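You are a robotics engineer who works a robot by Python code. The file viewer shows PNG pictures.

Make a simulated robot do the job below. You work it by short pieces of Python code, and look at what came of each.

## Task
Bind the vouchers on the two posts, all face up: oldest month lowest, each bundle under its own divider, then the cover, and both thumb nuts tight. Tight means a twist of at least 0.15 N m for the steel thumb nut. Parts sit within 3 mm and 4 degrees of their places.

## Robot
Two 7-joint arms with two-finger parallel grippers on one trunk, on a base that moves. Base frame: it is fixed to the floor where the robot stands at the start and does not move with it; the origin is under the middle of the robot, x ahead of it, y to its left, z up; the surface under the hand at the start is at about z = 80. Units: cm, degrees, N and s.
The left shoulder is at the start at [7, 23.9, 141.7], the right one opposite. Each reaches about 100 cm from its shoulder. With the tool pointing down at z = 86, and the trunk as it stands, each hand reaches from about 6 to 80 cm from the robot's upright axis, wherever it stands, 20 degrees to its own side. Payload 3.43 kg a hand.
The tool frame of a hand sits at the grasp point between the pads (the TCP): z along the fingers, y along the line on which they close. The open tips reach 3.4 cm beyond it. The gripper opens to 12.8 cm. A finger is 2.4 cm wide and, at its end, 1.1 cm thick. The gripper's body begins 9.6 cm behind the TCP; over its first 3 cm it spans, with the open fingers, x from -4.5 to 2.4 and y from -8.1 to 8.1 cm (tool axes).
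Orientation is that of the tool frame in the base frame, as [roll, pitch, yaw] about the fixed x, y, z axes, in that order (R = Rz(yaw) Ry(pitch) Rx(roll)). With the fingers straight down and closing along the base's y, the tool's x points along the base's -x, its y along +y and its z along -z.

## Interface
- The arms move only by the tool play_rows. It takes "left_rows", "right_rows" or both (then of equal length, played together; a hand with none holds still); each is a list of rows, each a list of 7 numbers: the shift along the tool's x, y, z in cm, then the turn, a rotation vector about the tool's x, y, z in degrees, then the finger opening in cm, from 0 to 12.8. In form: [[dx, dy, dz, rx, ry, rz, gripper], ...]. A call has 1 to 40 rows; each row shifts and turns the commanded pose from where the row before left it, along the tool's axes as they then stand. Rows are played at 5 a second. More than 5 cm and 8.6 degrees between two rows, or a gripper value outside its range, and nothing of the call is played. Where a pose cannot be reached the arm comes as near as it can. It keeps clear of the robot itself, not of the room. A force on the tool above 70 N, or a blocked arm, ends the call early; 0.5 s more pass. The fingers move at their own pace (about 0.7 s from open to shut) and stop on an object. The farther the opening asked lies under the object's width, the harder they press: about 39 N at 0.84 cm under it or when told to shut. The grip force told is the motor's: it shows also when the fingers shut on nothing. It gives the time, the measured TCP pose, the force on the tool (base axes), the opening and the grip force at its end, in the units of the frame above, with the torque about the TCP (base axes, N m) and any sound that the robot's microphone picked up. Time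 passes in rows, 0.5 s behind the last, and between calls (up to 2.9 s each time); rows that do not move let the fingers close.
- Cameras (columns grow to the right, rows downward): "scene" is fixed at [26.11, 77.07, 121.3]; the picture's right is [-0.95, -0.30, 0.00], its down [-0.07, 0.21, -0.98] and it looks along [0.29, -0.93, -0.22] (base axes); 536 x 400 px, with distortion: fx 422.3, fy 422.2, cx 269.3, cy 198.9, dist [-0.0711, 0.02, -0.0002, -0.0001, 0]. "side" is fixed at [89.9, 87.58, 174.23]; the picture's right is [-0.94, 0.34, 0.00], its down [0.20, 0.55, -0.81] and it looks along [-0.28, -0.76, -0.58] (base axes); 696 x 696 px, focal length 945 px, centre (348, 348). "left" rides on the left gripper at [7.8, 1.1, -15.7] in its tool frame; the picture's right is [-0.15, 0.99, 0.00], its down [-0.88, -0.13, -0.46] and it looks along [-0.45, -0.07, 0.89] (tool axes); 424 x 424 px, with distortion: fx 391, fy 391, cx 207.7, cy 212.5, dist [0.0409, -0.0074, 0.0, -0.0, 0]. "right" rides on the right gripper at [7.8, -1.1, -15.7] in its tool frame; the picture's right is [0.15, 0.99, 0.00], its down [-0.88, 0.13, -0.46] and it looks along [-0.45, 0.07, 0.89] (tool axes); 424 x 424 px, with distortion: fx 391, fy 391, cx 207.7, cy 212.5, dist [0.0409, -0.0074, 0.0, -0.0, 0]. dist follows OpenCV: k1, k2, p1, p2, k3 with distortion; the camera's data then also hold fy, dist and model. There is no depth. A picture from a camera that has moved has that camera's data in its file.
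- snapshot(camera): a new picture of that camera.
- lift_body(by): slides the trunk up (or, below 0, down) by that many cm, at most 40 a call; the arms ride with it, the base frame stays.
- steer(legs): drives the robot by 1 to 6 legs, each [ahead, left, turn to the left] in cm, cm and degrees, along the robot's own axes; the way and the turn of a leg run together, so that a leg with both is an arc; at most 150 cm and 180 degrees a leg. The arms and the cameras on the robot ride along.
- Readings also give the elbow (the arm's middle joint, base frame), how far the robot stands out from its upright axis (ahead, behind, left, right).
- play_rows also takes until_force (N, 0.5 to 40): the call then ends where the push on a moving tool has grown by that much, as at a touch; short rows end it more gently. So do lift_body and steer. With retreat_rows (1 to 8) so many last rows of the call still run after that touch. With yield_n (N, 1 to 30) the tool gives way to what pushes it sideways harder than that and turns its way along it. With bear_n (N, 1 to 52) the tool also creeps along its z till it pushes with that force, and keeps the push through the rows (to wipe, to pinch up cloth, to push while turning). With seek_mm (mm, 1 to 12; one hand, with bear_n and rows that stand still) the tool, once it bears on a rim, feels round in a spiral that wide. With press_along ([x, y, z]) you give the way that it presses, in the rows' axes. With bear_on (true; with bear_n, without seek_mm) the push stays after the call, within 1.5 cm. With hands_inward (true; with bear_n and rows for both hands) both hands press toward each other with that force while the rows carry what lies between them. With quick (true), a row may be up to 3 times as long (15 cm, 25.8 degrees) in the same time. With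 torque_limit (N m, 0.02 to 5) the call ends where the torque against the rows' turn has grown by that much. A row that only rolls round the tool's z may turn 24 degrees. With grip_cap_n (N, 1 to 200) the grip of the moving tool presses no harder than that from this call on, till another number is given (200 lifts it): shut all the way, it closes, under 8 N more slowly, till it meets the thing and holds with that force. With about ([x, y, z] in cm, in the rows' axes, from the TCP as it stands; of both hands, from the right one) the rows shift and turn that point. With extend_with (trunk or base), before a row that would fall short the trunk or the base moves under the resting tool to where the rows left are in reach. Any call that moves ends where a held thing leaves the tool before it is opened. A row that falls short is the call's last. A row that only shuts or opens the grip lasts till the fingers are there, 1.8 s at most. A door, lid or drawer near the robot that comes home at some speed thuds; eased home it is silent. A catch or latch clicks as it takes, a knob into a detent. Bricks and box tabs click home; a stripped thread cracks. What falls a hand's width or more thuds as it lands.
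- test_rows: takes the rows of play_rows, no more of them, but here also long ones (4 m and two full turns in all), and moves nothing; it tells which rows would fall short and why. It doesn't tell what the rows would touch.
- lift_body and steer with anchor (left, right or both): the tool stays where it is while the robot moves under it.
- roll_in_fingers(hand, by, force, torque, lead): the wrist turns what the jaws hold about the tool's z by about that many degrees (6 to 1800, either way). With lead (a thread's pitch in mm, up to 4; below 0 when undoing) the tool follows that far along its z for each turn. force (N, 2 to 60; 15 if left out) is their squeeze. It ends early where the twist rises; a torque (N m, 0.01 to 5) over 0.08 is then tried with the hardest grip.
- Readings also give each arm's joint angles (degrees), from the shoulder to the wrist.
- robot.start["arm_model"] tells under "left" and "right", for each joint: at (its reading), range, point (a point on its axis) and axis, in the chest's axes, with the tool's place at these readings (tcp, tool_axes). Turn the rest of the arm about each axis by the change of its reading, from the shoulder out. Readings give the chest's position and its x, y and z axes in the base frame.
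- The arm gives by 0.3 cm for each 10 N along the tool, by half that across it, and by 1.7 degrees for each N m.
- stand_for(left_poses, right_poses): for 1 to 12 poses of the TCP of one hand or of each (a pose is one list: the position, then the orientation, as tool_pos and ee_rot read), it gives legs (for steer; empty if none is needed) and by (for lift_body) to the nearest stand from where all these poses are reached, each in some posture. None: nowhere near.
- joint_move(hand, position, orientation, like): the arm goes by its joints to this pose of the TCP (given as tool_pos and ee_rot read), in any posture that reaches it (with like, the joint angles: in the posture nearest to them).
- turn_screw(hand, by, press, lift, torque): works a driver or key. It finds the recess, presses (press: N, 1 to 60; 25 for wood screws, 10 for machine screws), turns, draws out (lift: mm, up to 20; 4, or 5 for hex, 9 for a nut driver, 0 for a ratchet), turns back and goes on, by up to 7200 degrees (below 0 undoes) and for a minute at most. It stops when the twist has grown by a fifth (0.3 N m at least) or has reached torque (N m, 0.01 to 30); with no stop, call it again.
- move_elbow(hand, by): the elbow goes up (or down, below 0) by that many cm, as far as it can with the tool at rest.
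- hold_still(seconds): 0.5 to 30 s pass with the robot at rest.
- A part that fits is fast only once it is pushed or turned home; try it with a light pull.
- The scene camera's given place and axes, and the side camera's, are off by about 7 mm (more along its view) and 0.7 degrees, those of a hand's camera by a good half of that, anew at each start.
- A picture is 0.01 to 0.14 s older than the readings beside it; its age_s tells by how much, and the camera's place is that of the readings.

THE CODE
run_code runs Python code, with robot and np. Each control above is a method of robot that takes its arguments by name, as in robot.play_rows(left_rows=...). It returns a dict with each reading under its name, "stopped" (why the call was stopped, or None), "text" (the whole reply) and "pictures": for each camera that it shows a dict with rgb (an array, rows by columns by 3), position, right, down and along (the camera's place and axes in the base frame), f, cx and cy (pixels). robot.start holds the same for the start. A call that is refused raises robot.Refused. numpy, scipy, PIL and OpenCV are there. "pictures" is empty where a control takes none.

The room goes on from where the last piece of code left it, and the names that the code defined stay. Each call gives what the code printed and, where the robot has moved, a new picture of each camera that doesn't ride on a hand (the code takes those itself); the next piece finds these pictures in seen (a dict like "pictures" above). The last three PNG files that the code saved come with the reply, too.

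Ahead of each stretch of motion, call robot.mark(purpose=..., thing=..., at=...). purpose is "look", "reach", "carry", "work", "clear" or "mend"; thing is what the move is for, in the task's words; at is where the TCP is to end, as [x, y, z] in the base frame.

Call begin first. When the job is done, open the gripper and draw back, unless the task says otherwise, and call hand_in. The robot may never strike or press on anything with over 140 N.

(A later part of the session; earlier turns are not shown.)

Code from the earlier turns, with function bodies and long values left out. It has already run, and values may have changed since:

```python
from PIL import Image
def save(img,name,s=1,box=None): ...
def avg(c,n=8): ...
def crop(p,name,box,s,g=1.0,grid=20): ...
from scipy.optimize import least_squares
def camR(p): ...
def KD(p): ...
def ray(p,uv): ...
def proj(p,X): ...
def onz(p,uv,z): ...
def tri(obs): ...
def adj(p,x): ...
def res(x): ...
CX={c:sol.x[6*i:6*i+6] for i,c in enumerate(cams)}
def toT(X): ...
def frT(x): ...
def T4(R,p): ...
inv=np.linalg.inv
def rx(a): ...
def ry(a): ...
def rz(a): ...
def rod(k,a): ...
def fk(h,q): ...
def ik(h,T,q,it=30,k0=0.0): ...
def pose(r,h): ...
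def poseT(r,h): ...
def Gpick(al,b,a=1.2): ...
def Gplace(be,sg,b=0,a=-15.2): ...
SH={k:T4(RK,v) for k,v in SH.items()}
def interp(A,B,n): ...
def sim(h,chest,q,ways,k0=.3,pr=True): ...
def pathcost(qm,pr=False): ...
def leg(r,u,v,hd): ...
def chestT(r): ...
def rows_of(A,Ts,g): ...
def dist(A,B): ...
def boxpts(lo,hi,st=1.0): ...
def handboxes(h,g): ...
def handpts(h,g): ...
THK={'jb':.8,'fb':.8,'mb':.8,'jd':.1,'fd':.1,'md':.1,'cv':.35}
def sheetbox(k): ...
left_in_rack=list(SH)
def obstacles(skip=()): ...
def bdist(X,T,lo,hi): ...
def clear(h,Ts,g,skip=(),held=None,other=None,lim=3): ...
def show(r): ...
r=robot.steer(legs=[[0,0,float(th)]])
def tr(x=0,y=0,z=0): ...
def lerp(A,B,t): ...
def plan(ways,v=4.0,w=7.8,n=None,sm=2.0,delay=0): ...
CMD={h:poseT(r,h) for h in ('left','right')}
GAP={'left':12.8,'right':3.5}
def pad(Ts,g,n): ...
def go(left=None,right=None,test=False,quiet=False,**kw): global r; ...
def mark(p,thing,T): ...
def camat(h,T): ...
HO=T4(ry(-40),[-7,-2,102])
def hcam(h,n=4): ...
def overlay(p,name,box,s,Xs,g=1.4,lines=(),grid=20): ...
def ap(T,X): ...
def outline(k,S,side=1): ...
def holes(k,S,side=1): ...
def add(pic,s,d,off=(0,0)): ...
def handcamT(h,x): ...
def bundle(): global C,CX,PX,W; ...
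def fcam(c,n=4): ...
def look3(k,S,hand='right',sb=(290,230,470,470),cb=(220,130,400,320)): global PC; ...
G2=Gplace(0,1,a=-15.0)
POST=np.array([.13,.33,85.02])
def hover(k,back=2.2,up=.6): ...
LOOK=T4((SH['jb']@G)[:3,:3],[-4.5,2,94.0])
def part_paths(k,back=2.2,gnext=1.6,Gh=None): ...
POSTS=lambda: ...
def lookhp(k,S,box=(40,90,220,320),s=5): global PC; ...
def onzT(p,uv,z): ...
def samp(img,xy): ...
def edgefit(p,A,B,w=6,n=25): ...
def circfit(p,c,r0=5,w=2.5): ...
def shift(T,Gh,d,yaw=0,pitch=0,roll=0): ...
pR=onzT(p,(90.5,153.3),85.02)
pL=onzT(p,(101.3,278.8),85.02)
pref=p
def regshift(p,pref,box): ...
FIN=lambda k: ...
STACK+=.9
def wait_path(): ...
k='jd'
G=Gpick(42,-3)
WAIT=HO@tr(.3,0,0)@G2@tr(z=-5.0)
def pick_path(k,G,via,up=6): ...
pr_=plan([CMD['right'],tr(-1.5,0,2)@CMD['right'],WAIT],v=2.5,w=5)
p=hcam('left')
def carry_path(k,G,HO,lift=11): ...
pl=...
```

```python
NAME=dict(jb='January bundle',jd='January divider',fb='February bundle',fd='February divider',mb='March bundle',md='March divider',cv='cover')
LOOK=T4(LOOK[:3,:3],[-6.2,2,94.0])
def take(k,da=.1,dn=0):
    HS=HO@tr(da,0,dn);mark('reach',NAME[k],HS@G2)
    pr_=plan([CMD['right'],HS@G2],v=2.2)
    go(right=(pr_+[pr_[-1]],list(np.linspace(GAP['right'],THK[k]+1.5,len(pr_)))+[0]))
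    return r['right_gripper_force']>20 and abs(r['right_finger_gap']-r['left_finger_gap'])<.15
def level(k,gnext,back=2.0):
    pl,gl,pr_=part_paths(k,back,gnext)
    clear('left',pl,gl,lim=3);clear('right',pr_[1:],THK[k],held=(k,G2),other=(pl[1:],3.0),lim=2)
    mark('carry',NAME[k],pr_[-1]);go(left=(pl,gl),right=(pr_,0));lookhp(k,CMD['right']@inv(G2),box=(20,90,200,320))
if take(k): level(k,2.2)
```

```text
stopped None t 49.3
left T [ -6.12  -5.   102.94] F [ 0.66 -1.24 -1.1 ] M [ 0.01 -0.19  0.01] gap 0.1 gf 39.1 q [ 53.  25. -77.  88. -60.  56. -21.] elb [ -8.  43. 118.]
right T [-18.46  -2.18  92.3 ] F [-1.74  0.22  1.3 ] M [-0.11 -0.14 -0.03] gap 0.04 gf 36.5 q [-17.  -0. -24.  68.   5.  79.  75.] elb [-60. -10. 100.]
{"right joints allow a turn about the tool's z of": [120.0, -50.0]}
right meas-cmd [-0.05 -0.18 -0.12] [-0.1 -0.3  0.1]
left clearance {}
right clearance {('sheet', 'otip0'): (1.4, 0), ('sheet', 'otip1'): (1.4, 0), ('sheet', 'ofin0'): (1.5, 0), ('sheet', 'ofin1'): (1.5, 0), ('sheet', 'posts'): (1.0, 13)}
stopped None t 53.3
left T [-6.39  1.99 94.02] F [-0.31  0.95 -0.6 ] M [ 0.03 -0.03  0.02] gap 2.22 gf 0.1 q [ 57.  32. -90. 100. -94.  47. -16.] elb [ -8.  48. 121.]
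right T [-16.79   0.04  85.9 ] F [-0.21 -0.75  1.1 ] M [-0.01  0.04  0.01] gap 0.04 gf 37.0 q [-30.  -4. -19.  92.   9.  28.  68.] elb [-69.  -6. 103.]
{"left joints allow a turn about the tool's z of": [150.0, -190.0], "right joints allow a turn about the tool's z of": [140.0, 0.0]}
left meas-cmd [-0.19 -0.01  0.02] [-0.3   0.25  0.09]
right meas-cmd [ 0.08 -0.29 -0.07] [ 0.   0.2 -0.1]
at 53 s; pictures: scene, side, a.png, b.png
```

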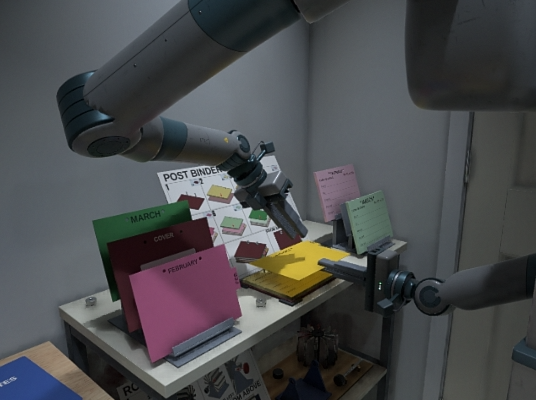

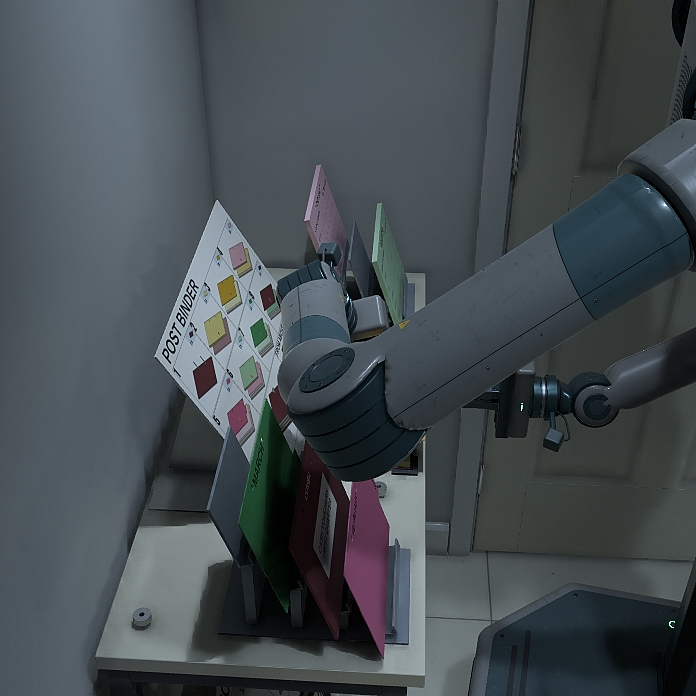

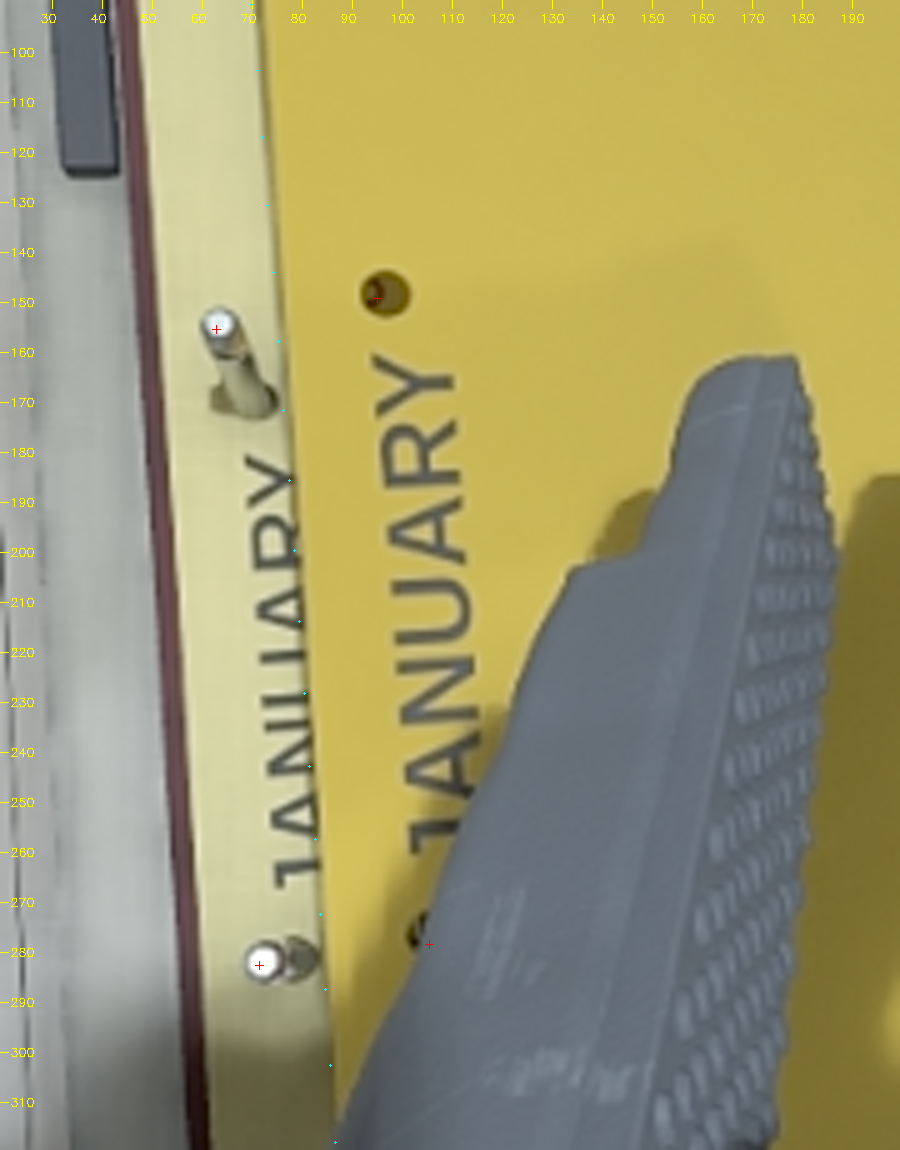

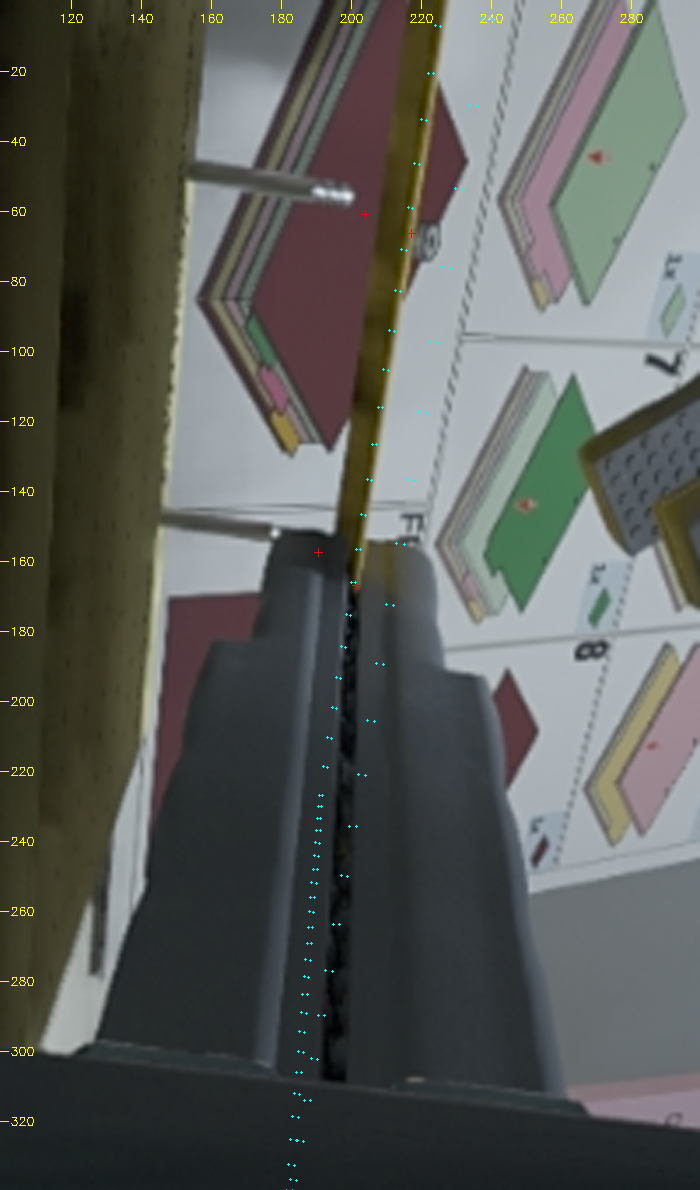

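```python
def measure(k,gap,tR,tL,hRpx,hLpx=None,fit=True):
    global pref,pR,pL,ZT
    p=pref=PC['left'];ZT=POST[2]+gap+THK[k];S=CMD['right']@inv(G2)
    if fit:
        tR,a=circfit(p,tR,2.6,1.2);tL,b=circfit(p,tL,2.8,1.2);print('tips',tR,a,tL,b)
    pR=onzT(p,tR,POST[2]);pL=onzT(p,tL,POST[2]);print(pR,pL,np.linalg.norm(pR-pL))
    c,rr=circfit(p,hRpx);hR=onzT(p,c,ZT);print('hole',c,rr,hR)
    E=edgefit(p,hR+[1.2,-5.5,0],hR+[1.2,6,0],w=4,n=40);X=np.array([onzT(p,e,ZT) for e in E])
    f=least_squares(lambda f:X[:,0]-np.polyval(f,X[:,1]),[0,hR[0]+1.2],loss='cauchy',f_scale=.02).x
    yaw=np.degrees(-f[0]);py=np.degrees(-(pL-pR)[0]/8);print('sheet yaw %.2f post yaw %.2f'%(yaw,py),np.median(abs(X[:,0]-np.polyval(f,X[:,1]))))
    mid=hR+rz(yaw)@[0,4,0];d=(pR+rz(py)@[0,4,0])-mid
    if hLpx is not None:
        c,rr=circfit(p,hLpx);print('left hole off',pL-onzT(p,c,ZT),rr)
    print('move',d[:2],'yaw',py-yaw);return d[:2],py-yaw
d,dy=measure(k,.53,(63.5,154.3),(72,282),(96.6,148.2))
print(proj(handcamT('right',CX['right']),[[4.2,-.05,16.2],[4.2,-.45,16.2]]))
crop(PC['right'],'a.png',(150,30,240,80),12,1.3,10);
```

```text
tips [ 63.41 154.42] 2.2675796518268663 [ 72.13 281.95] 2.7227113556598743
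[ 0.09 -3.74 85.02] [ 0.09  4.3  85.02] 8.032665202806541
hole [ 96.65 148.32] 4.847329296340887 [-1.97 -3.85 85.65]
sheet yaw 0.26 post yaw -0.01 0.026922790095970373
move [2.08 0.11] yaw -0.27185922753572644
[[207.6   62.5 ]
 [202.43  61.66]]
at 53 s; pictures: a.png
```

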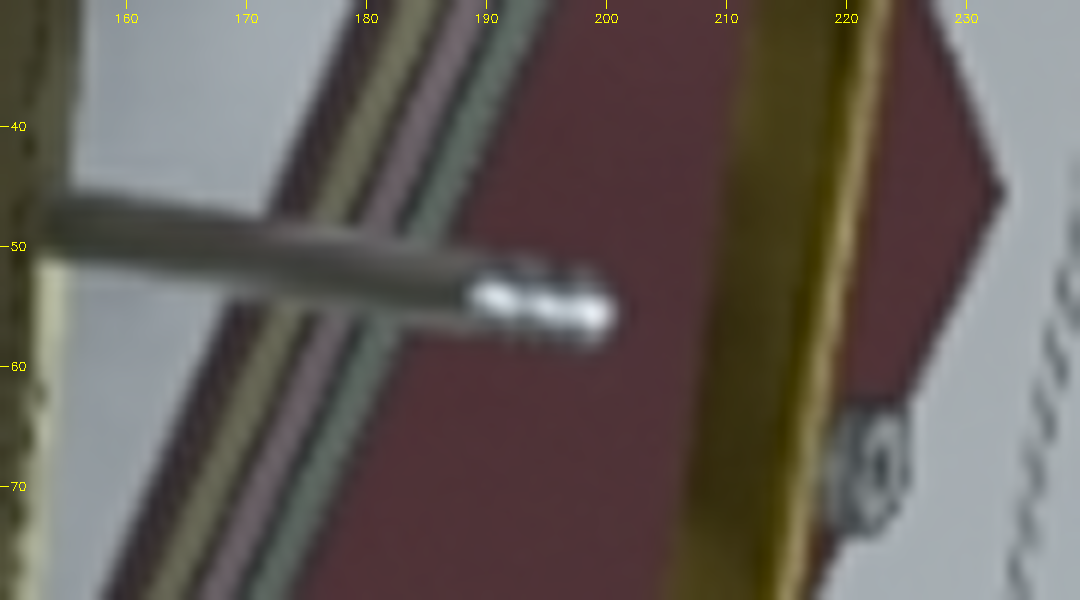

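```python
def over(k,d,dy,gap,dz=-.3):
    global ZT
    B=shift(CMD['right'],G2,[d[0],d[1],dz],yaw=dy);go(right=(plan([CMD['right'],B],v=1.2,sm=1.5),0));ZT=POST[2]+gap+THK[k]+dz
    return check(k)
def check(k):
    lookhp(k,CMD['right']@inv(G2),box=(20,90,200,320));p=PC['left']
    sh,cc=regshift(p,pref,(0,30,40,300));D=[]
    for P_ in (pL,pR):
        c0=proj(pref,frT([P_[0],P_[1],ZT]))[0]+sh;c,rr=circfit(p,c0,5.1,1.8);D.append((P_-onzT(pref,c-sh,ZT))[:2]);print(c0,c,round(rr,2),D[-1])
    a=crop(p,'c.png',(45,135,90,170),16,1.2,10);b=crop(p,'c.png',(50,265,95,300),16,1.2,10);Image.fromarray(np.hstack([a,b])).save('c.png')
    d=np.mean(D,0);dy=np.degrees(-(D[0][0]-D[1][0])/8);print('reg',sh,cc,'move',d,dy);return d,dy
d,dy=over(k,[2.08,.08],-.27,.63)
```

```text
stopped None t 54.4
left T [-6.37  2.01 94.02] F [-0.2   0.46 -0.7 ] M [ 0.01 -0.01  0.03] gap 2.22 gf 0.1 q [ 57.  32. -90. 100. -94.  47. -16.] elb [ -8.  48. 121.]
right T [-14.74   0.27  85.64] F [ 0.91 -0.58 -0.3 ] M [-0.01  0.03  0.04] gap 0.04 gf 36.7 q [-28.  -5. -18.  90.  10.  27.  68.] elb [-67.  -6. 103.]
{"right joints allow a turn about the tool's z of": [140.0, -10.0]}
right meas-cmd [ 0.05 -0.21 -0.03] [0.   0.2  0.17]
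[ 71.55 281.45] [ 72.49 281.63] 2.47 [ 0.05 -0.02]
[ 62.71 151.77] [ 61.45 153.51] 4.11 [-0.08 -0.11]
reg [ 0.15 -0.53] 0.9839368485410134 move [-0.01 -0.06] -0.9452733017352417
at 54 s; pictures: scene, side, a.png, b.png, c.png
```

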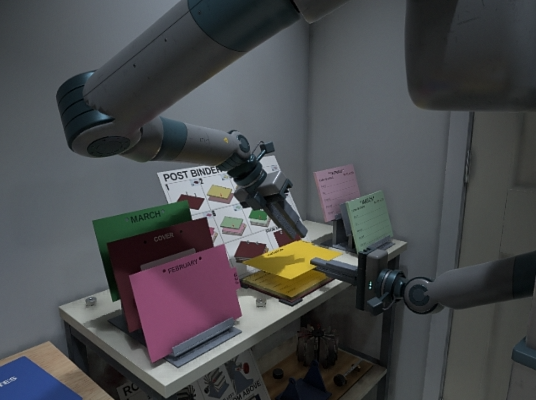

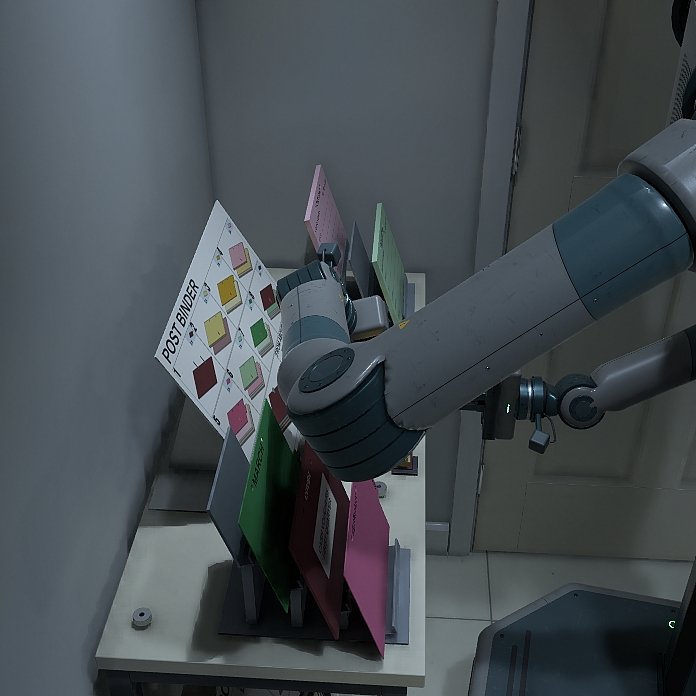

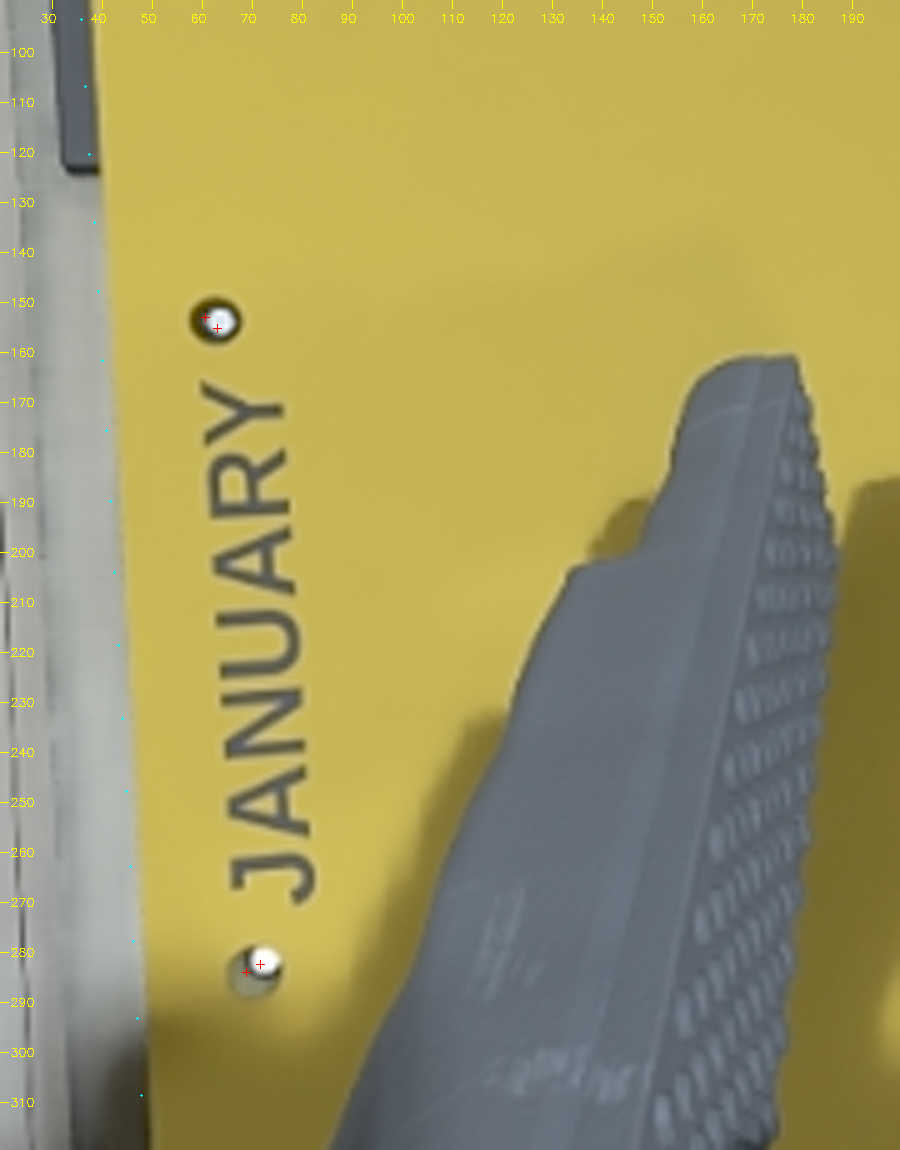

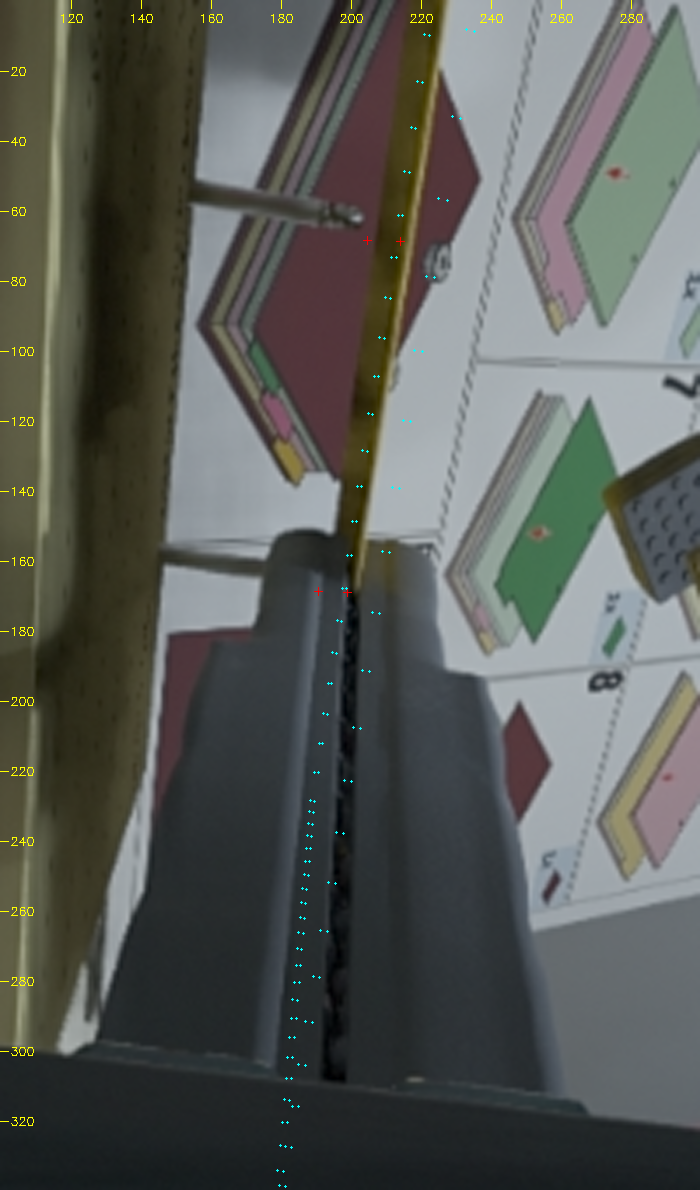

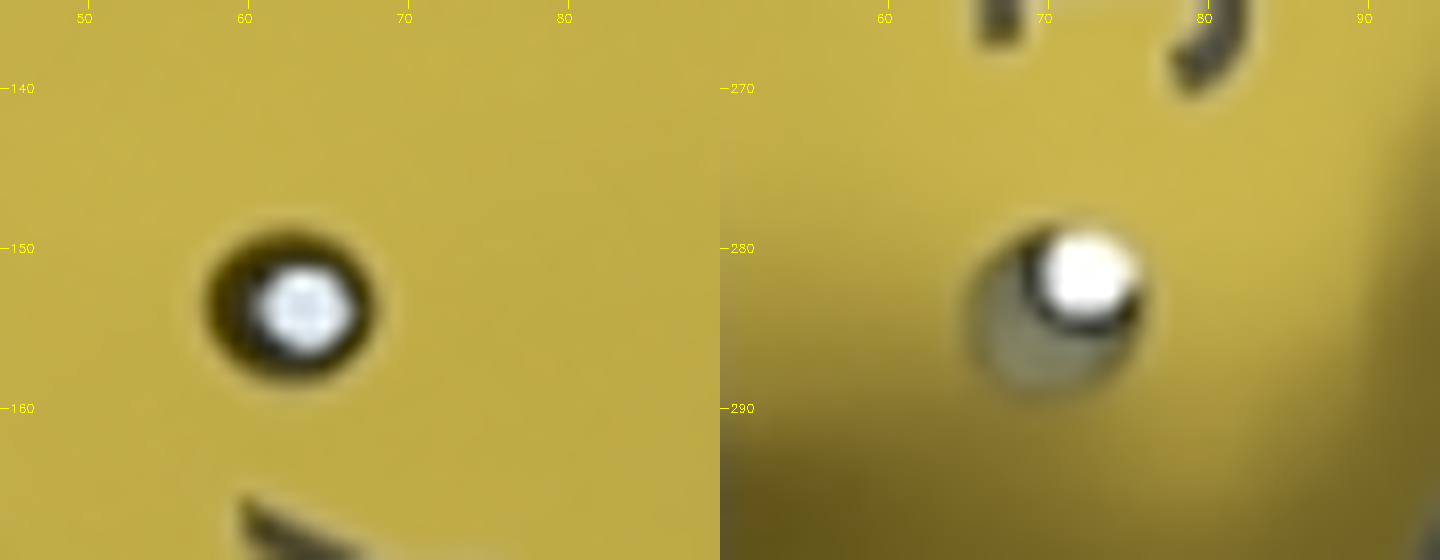

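```python
def lower(k,d,dy=0,first=None,pitch=None,uf=2.5):
    A=CMD['right'];op=THK[k]+.75 if k[1]=='b' else 1.2
    pitch=(2 if k[1]=='b' else 3.5) if pitch is None else pitch
    ztcp=STACK+.3+1.1+op/2+3.4*np.sin(np.radians(pitch));tot=A[2,3]-(ztcp-15*np.sin(np.radians(pitch)))
    gap=ZT-THK[k]-POST[2];z1=min(gap+.6,tot);print('total',tot,'gap',gap,'ztcp',ztcp)
    zs=np.r_[.03,np.linspace(.15,z1,4)]
    p1=np.degrees(np.arcsin(max(0,ztcp-(A[2,3]-z1))/15))
    Ts=[shift(A,G2,[d[0],d[1],-z],yaw=dy,pitch=p1*z/z1) for z in zs]
    m=int(np.ceil((tot-z1)/.55))
    Ts+=[shift(A,G2,[d[0],d[1],-z1-(tot-z1)*t],yaw=dy,pitch=p1+(pitch-p1)*t) for t in np.arange(1,m+1)/max(m,1)]
    mark('carry',NAME[k],Ts[-1]);go(right=(Ts,0),until_force=uf)
    lookhp(k,CMD['right']@inv(G2),box=(20,90,200,320));crop(PC['scene'],'c.png',(230,220,430,330),6,1.4)
lower(k,[-.04,-.13])
```

```text
total 2.998163058604362 gap 0.3299999999999983 ztcp 83.5875650344185
stopped stopped in row 9 (right hand): the force on the tool changed by as much as was asked; the commanded pose now lies on the row's line, as far along as the tool got t 56.6
left T [-6.37  1.99 94.  ] F [-0.56  0.52  0.6 ] M [-0.   -0.02 -0.03] gap 2.22 gf 0.0 q [ 57.  32. -90. 100. -94.  47. -16.] elb [ -8.  48. 121.]
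right T [-14.65   0.05  84.49] F [-0.11 -0.49  0.8 ] M [ 0.   -0.11  0.04] gap 0.04 gf 37.3 q [-27.  -5. -18.  88.  10.  28.  68.] elb [-67.  -6. 102.]
{"right joints allow a turn about the tool's z of": [140.0, -10.0], 'stopped in row 9 (right hand)': "the force on the tool changed by as much as was asked; the commanded pose now lies on the row's line, as far along as the tool got"}
right meas-cmd [ 0.16 -0.3   0.9 ] [ 0.01 -2.8   0.07]
at 57 s; pictures: scene, side, a.png, b.png, c.png
```

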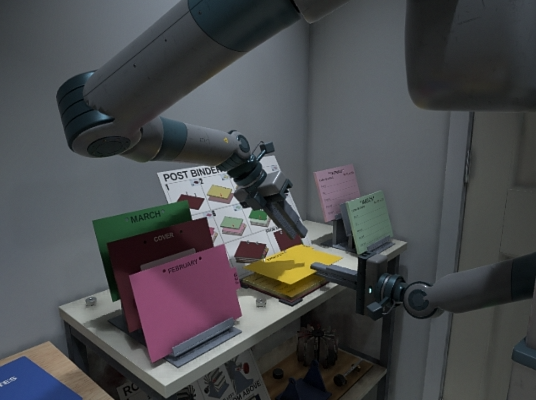

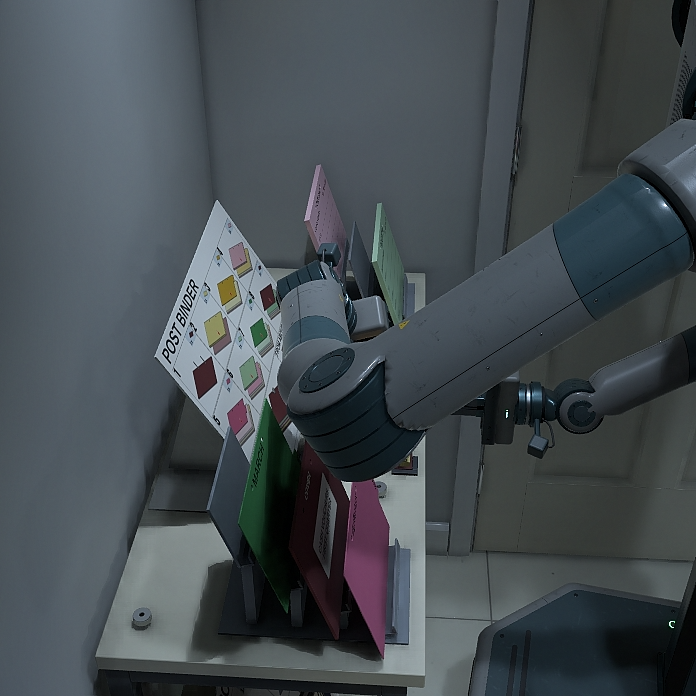

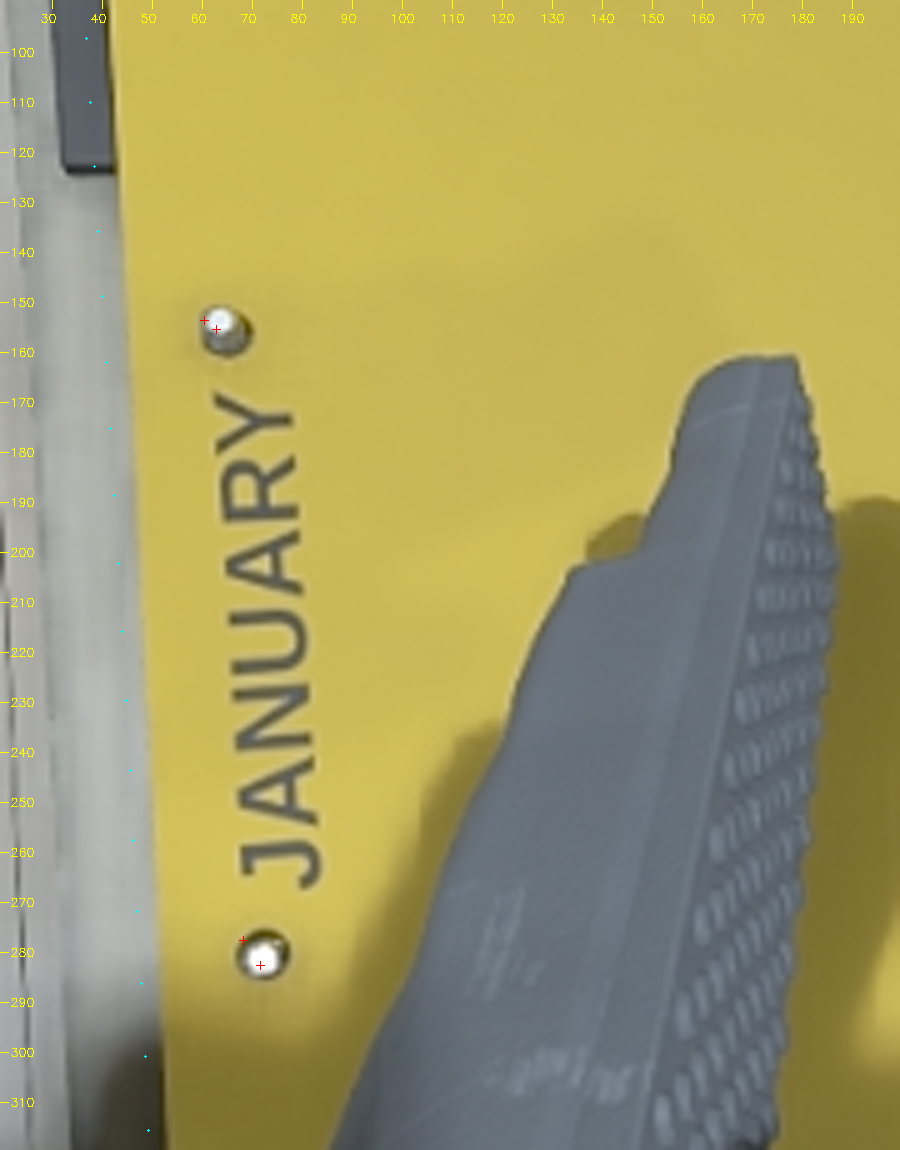

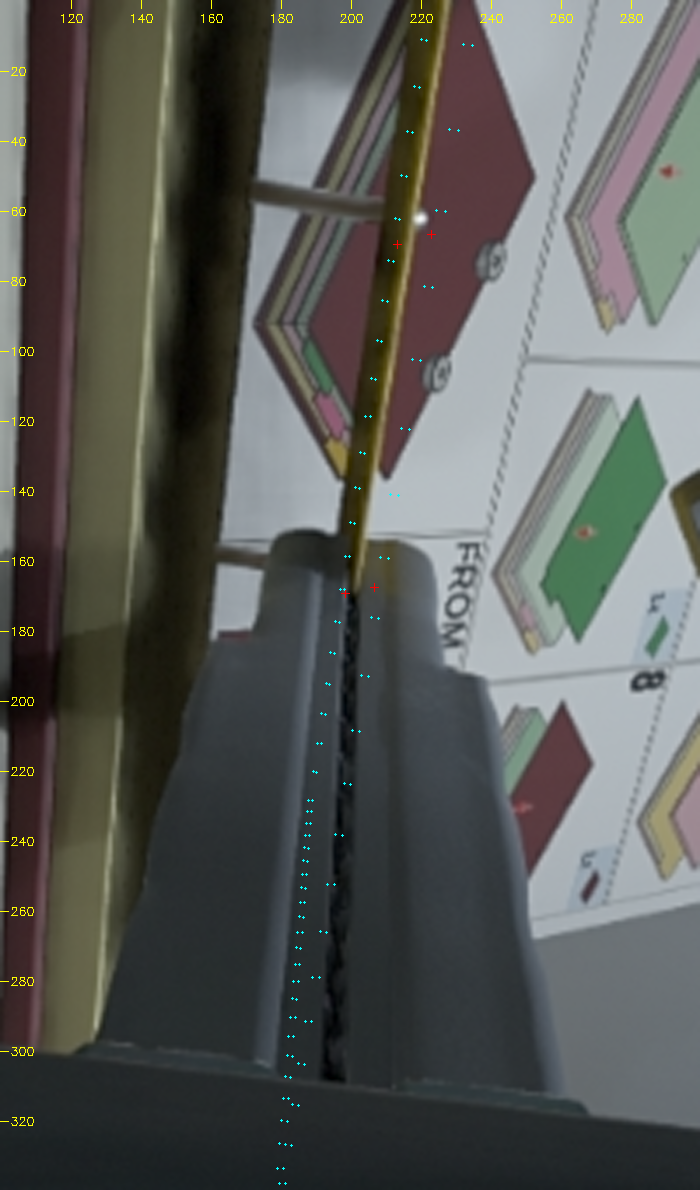

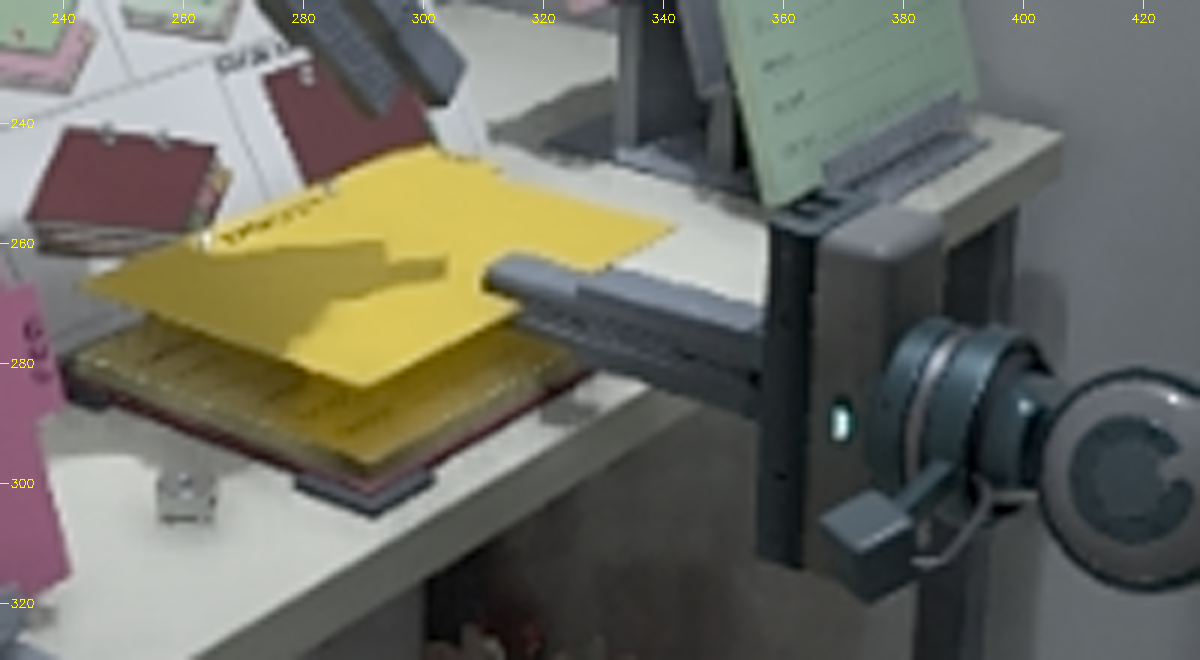

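```python
p=PC['left'];a=crop(p,'c.png',(50,143,80,168),24,1.0,5);b=crop(p,'c.png',(58,268,88,293),24,1.0,5);c=crop(PC['right'],'c.png',(165,45,225,75),24,1.3,5)
Image.fromarray(np.vstack([np.hstack([a,b]),c])).save('c.png')
sh,cc=regshift(p,pref,(0,30,40,300));print(sh)
for z in (85.02,84.5,84.2):print(z,proj(pref,frT([[*pL[:2],z],[*pR[:2],z]]))+sh)
print(r['text'])
```

```text
[ 0.11 -0.48]
85.02 [[ 72.24 281.48]
 [ 63.52 153.95]]
84.5 [[ 73.09 281.44]
 [ 64.51 156.42]]
84.2 [[ 73.57 281.42]
 [ 65.07 157.81]]
time_s: 56.6
left_tool_pos: [49.71, -14.87, 94.0]
left_ee_rot: [158.0, -33.3, -101.4]
left_ft_force: [-0.3, 0.7, 0.6]
left_torque: [-0.01, -0.02, -0.03]
left_finger_gap: 2.22
left_gripper_force: 0.0
left_joint angles: [57.0, 31.7, -90.1, 100.3, -94.1, 47.2, -15.5]
left_elbow: [66.62, 27.45, 120.96]
right_tool_pos: [41.36, -13.29, 84.49]
right_ee_rot: [90.7, 0.0, 65.9]
right_ft_force: [-0.3, -0.4, 0.8]
right_torque: [-0.04, -0.1, 0.04]
right_finger_gap: 0.04
right_gripper_force: 37.3
right_joint angles: [-27.1, -5.2, -18.3, 87.9, 10.1, 27.6, 68.4]
right_elbow: [-8.81, 2.13, 102.44]
right joints allow a turn about the tool's z of: [140.0, -10.0]
trunk travel left (down, up): [-89.8, 4.2]
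robot x, y, heading: [9.82, 12.93, -33.7]
stands out: [58.1, 29.9, 50.5, 30.3]
chest position: [10.17, 12.82, 141.74]
chest axes: [[0.8321, -0.5546, -0.0021], [0.5546, 0.8321, -0.0007], [0.0022, -0.0006, 1.0]]
stopped in row 9 (right hand): the force on the tool changed by as much as was asked; the commanded pose now lies on the row's line, as far along as the tool got
at 57 s; pictures: c.png
```

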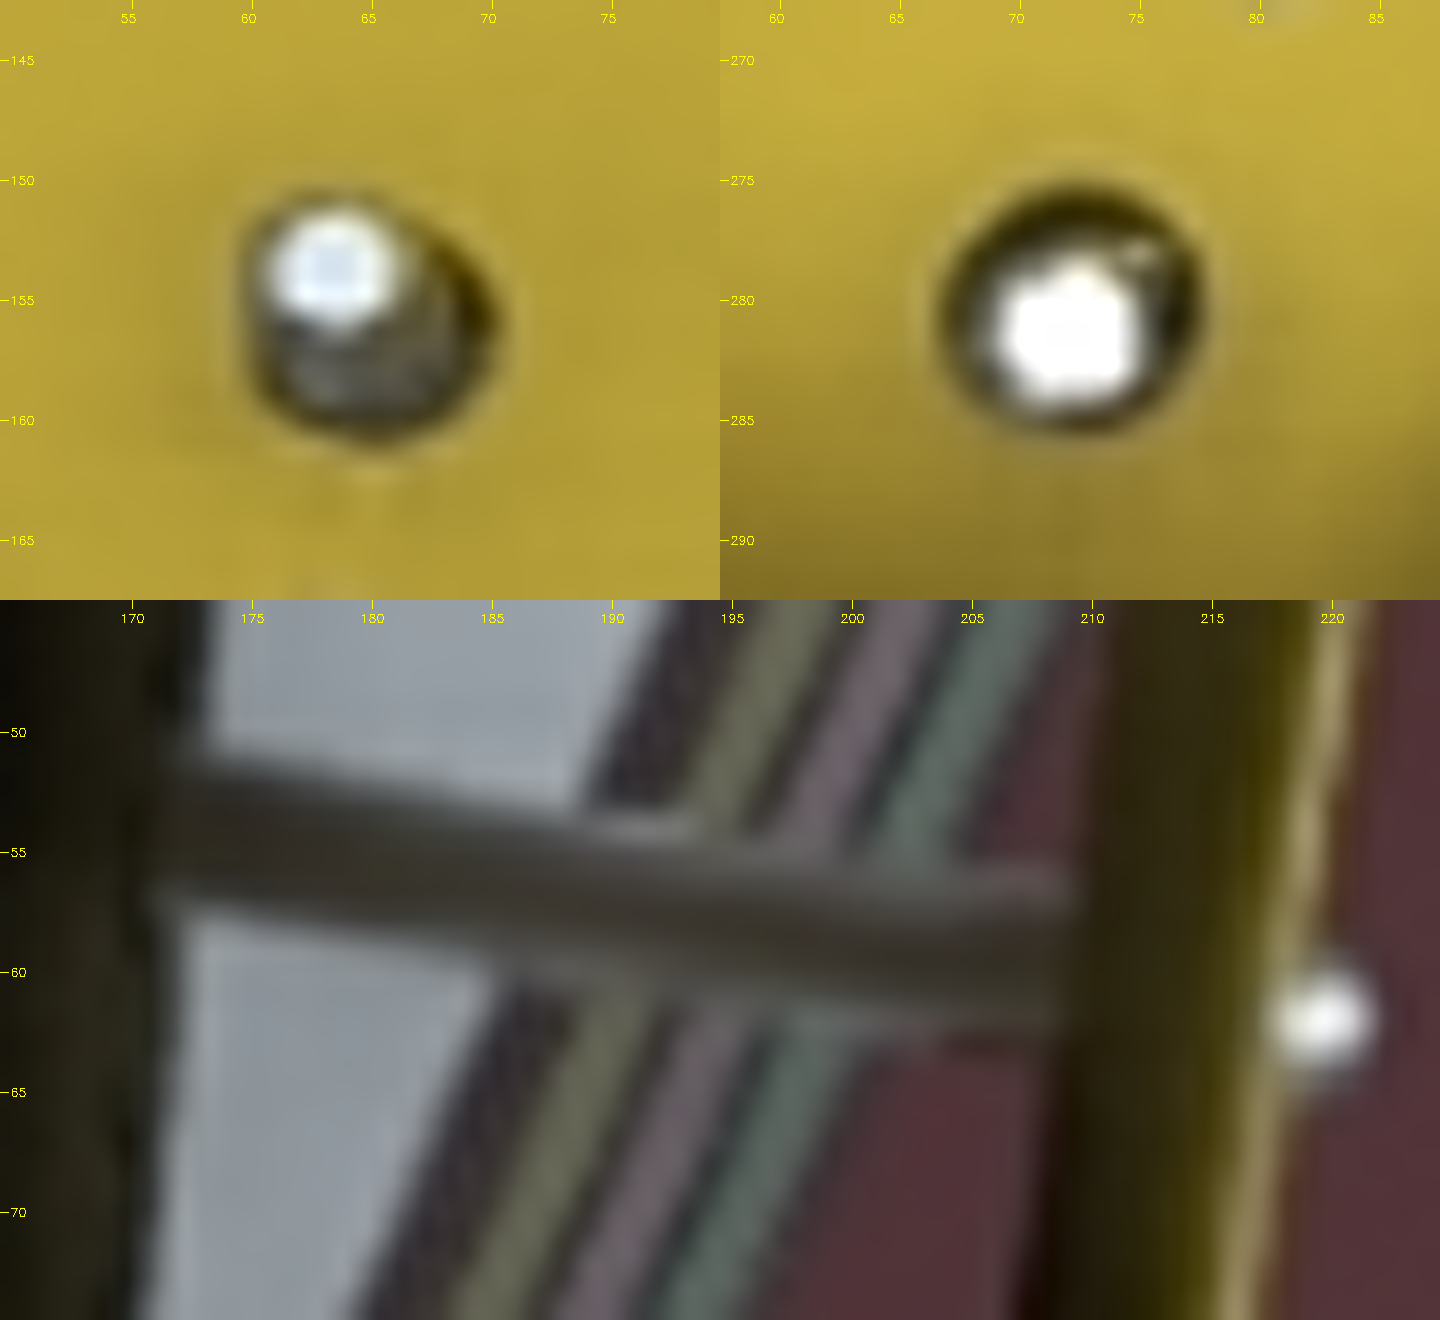

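```python
A=CMD['right']=tr(-.1,.2,.05)@CMD['right']
Ts=[shift(A,G2,[-.03,.12,0],yaw=.4)]+[shift(A,G2,[-.03,.12,-1.7*t],yaw=.4,pitch=2.8*t) for t in (.15,.4,.7,1)]
go(right=(Ts,0),until_force=3.5)
lookhp(k,CMD['right']@inv(G2),box=(20,90,200,320));crop(PC['scene'],'c.png',(230,220,430,330),6,1.4);
```

```text
stopped None t 58.2
left T [-6.37  2.01 94.02] F [-0.22  0.01 -0.6 ] M [-0.01  0.01  0.01] gap 2.22 gf 0.0 q [ 57.  32. -90. 100. -94.  47. -16.] elb [ -8.  48. 121.]
right T [-14.81   0.18  83.46] F [0.01 0.22 0.  ] M [-0.02 -0.01  0.04] gap 0.04 gf 36.9 q [-27.  -6. -18.  88.  10.  24.  68.] elb [-67.  -6. 103.]
{"right joints allow a turn about the tool's z of": [140.0, -10.0]}
right meas-cmd [-0.07 -0.08 -0.11] [-0.09  0.1  -0.2 ]
at 58 s; pictures: scene, side, a.png, b.png, c.png
```

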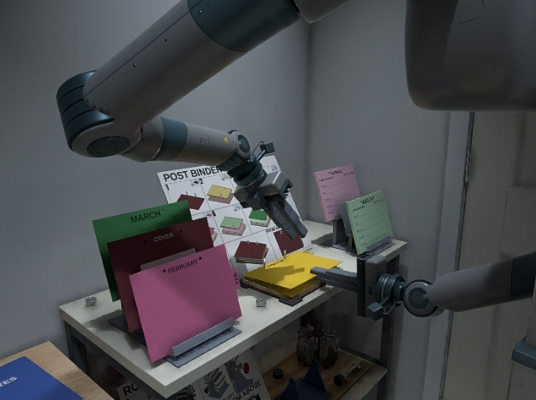

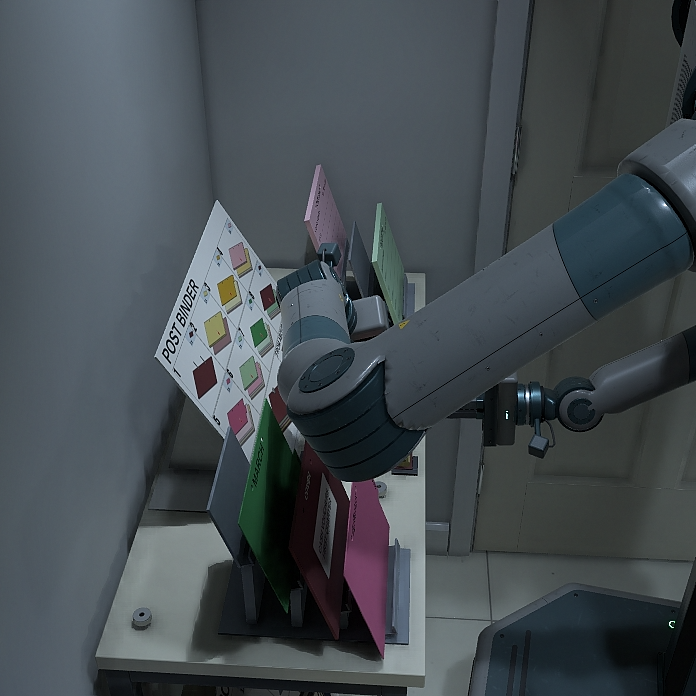

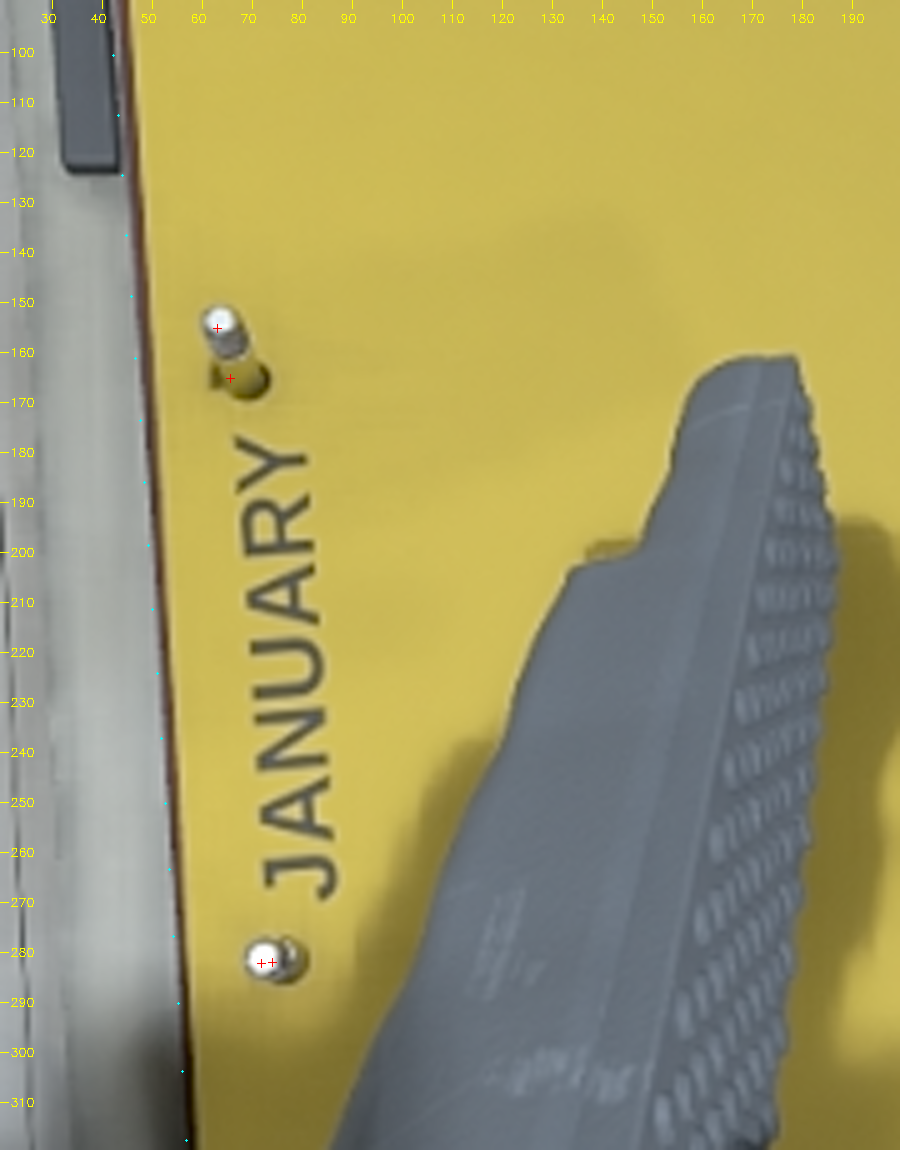

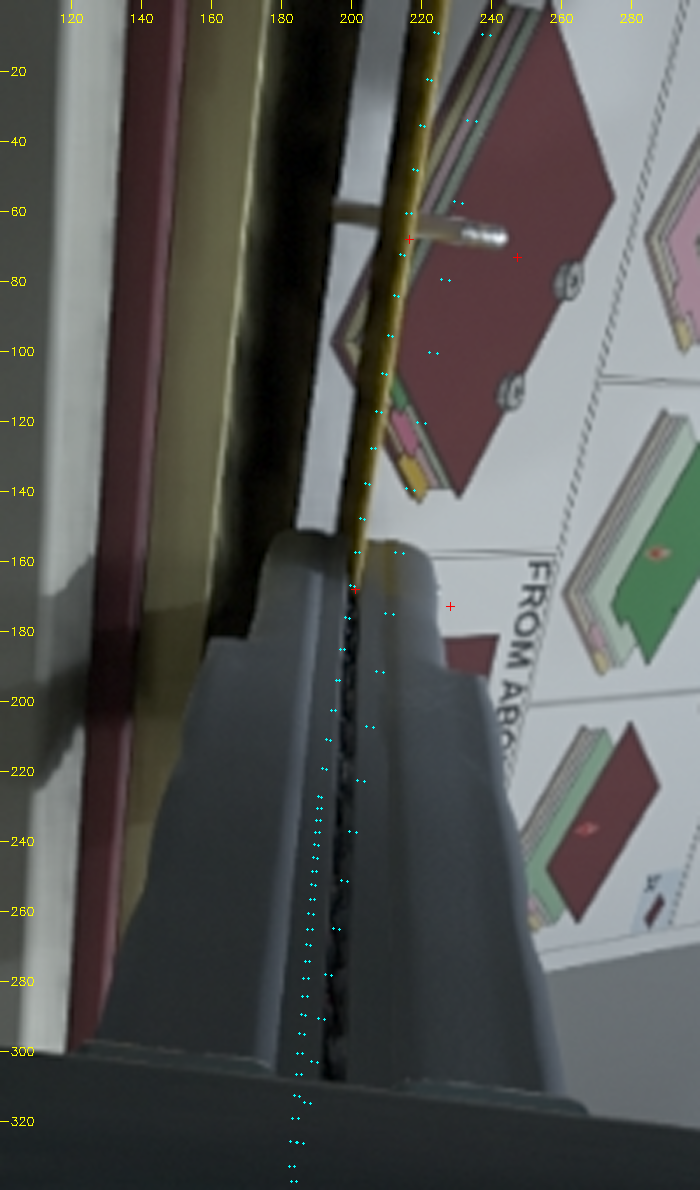

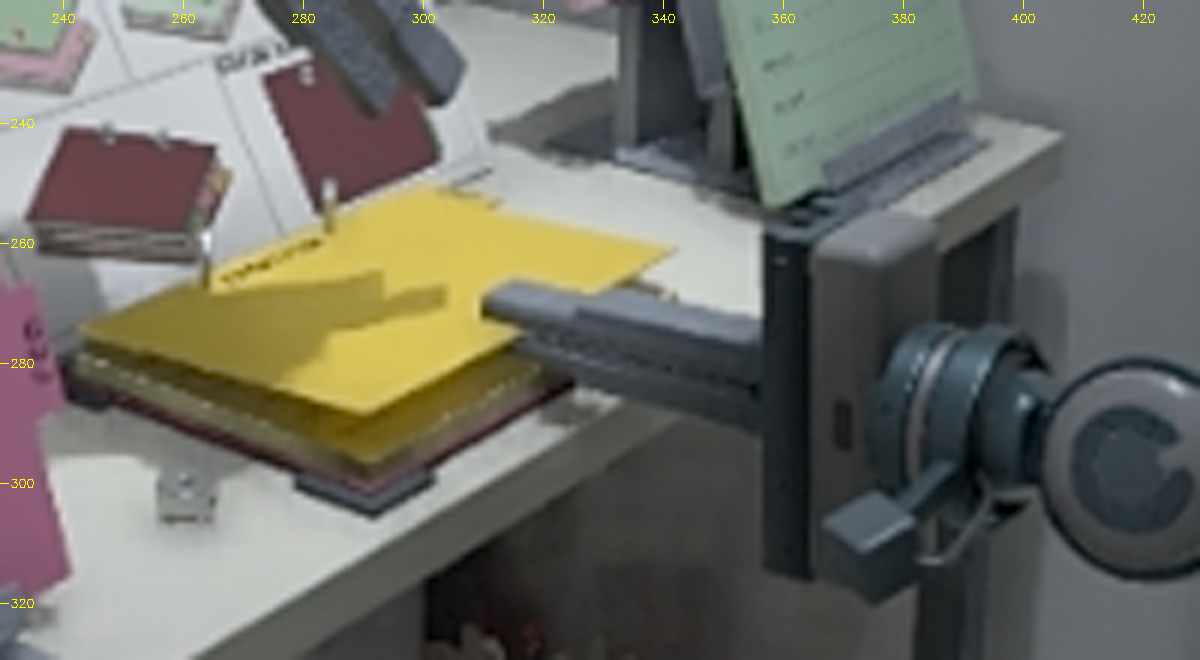

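```python
def release_path(k):
    A=CMD['right'];B=tr(-3.6)@A;return [A]+plan([A,B],v=.9,sm=1),(THK[k]+.7 if k[1]=='b' else 1.2)
kp,k='jd','fb';G=Gpick(55,6)
pl=pick_path(k,G,[(.5,[1,-16,107])]);pr_,go_=release_path(kp)
clear('left',pl,2.4,lim=3.5)
go(left=([CMD['left']]+pl,2.2),right=(pr_,go_),test=True)
```

```text
left clearance {('tip', 'fb'): (0.7, 11), ('fin', 'fb'): (0.7, 13), ('tip', 'backfb'): (1.3, 14), ('body', 'card'): (3.1, 14)}
16 rows: every row is in reach
at 58 s; pictures: scene, side
```

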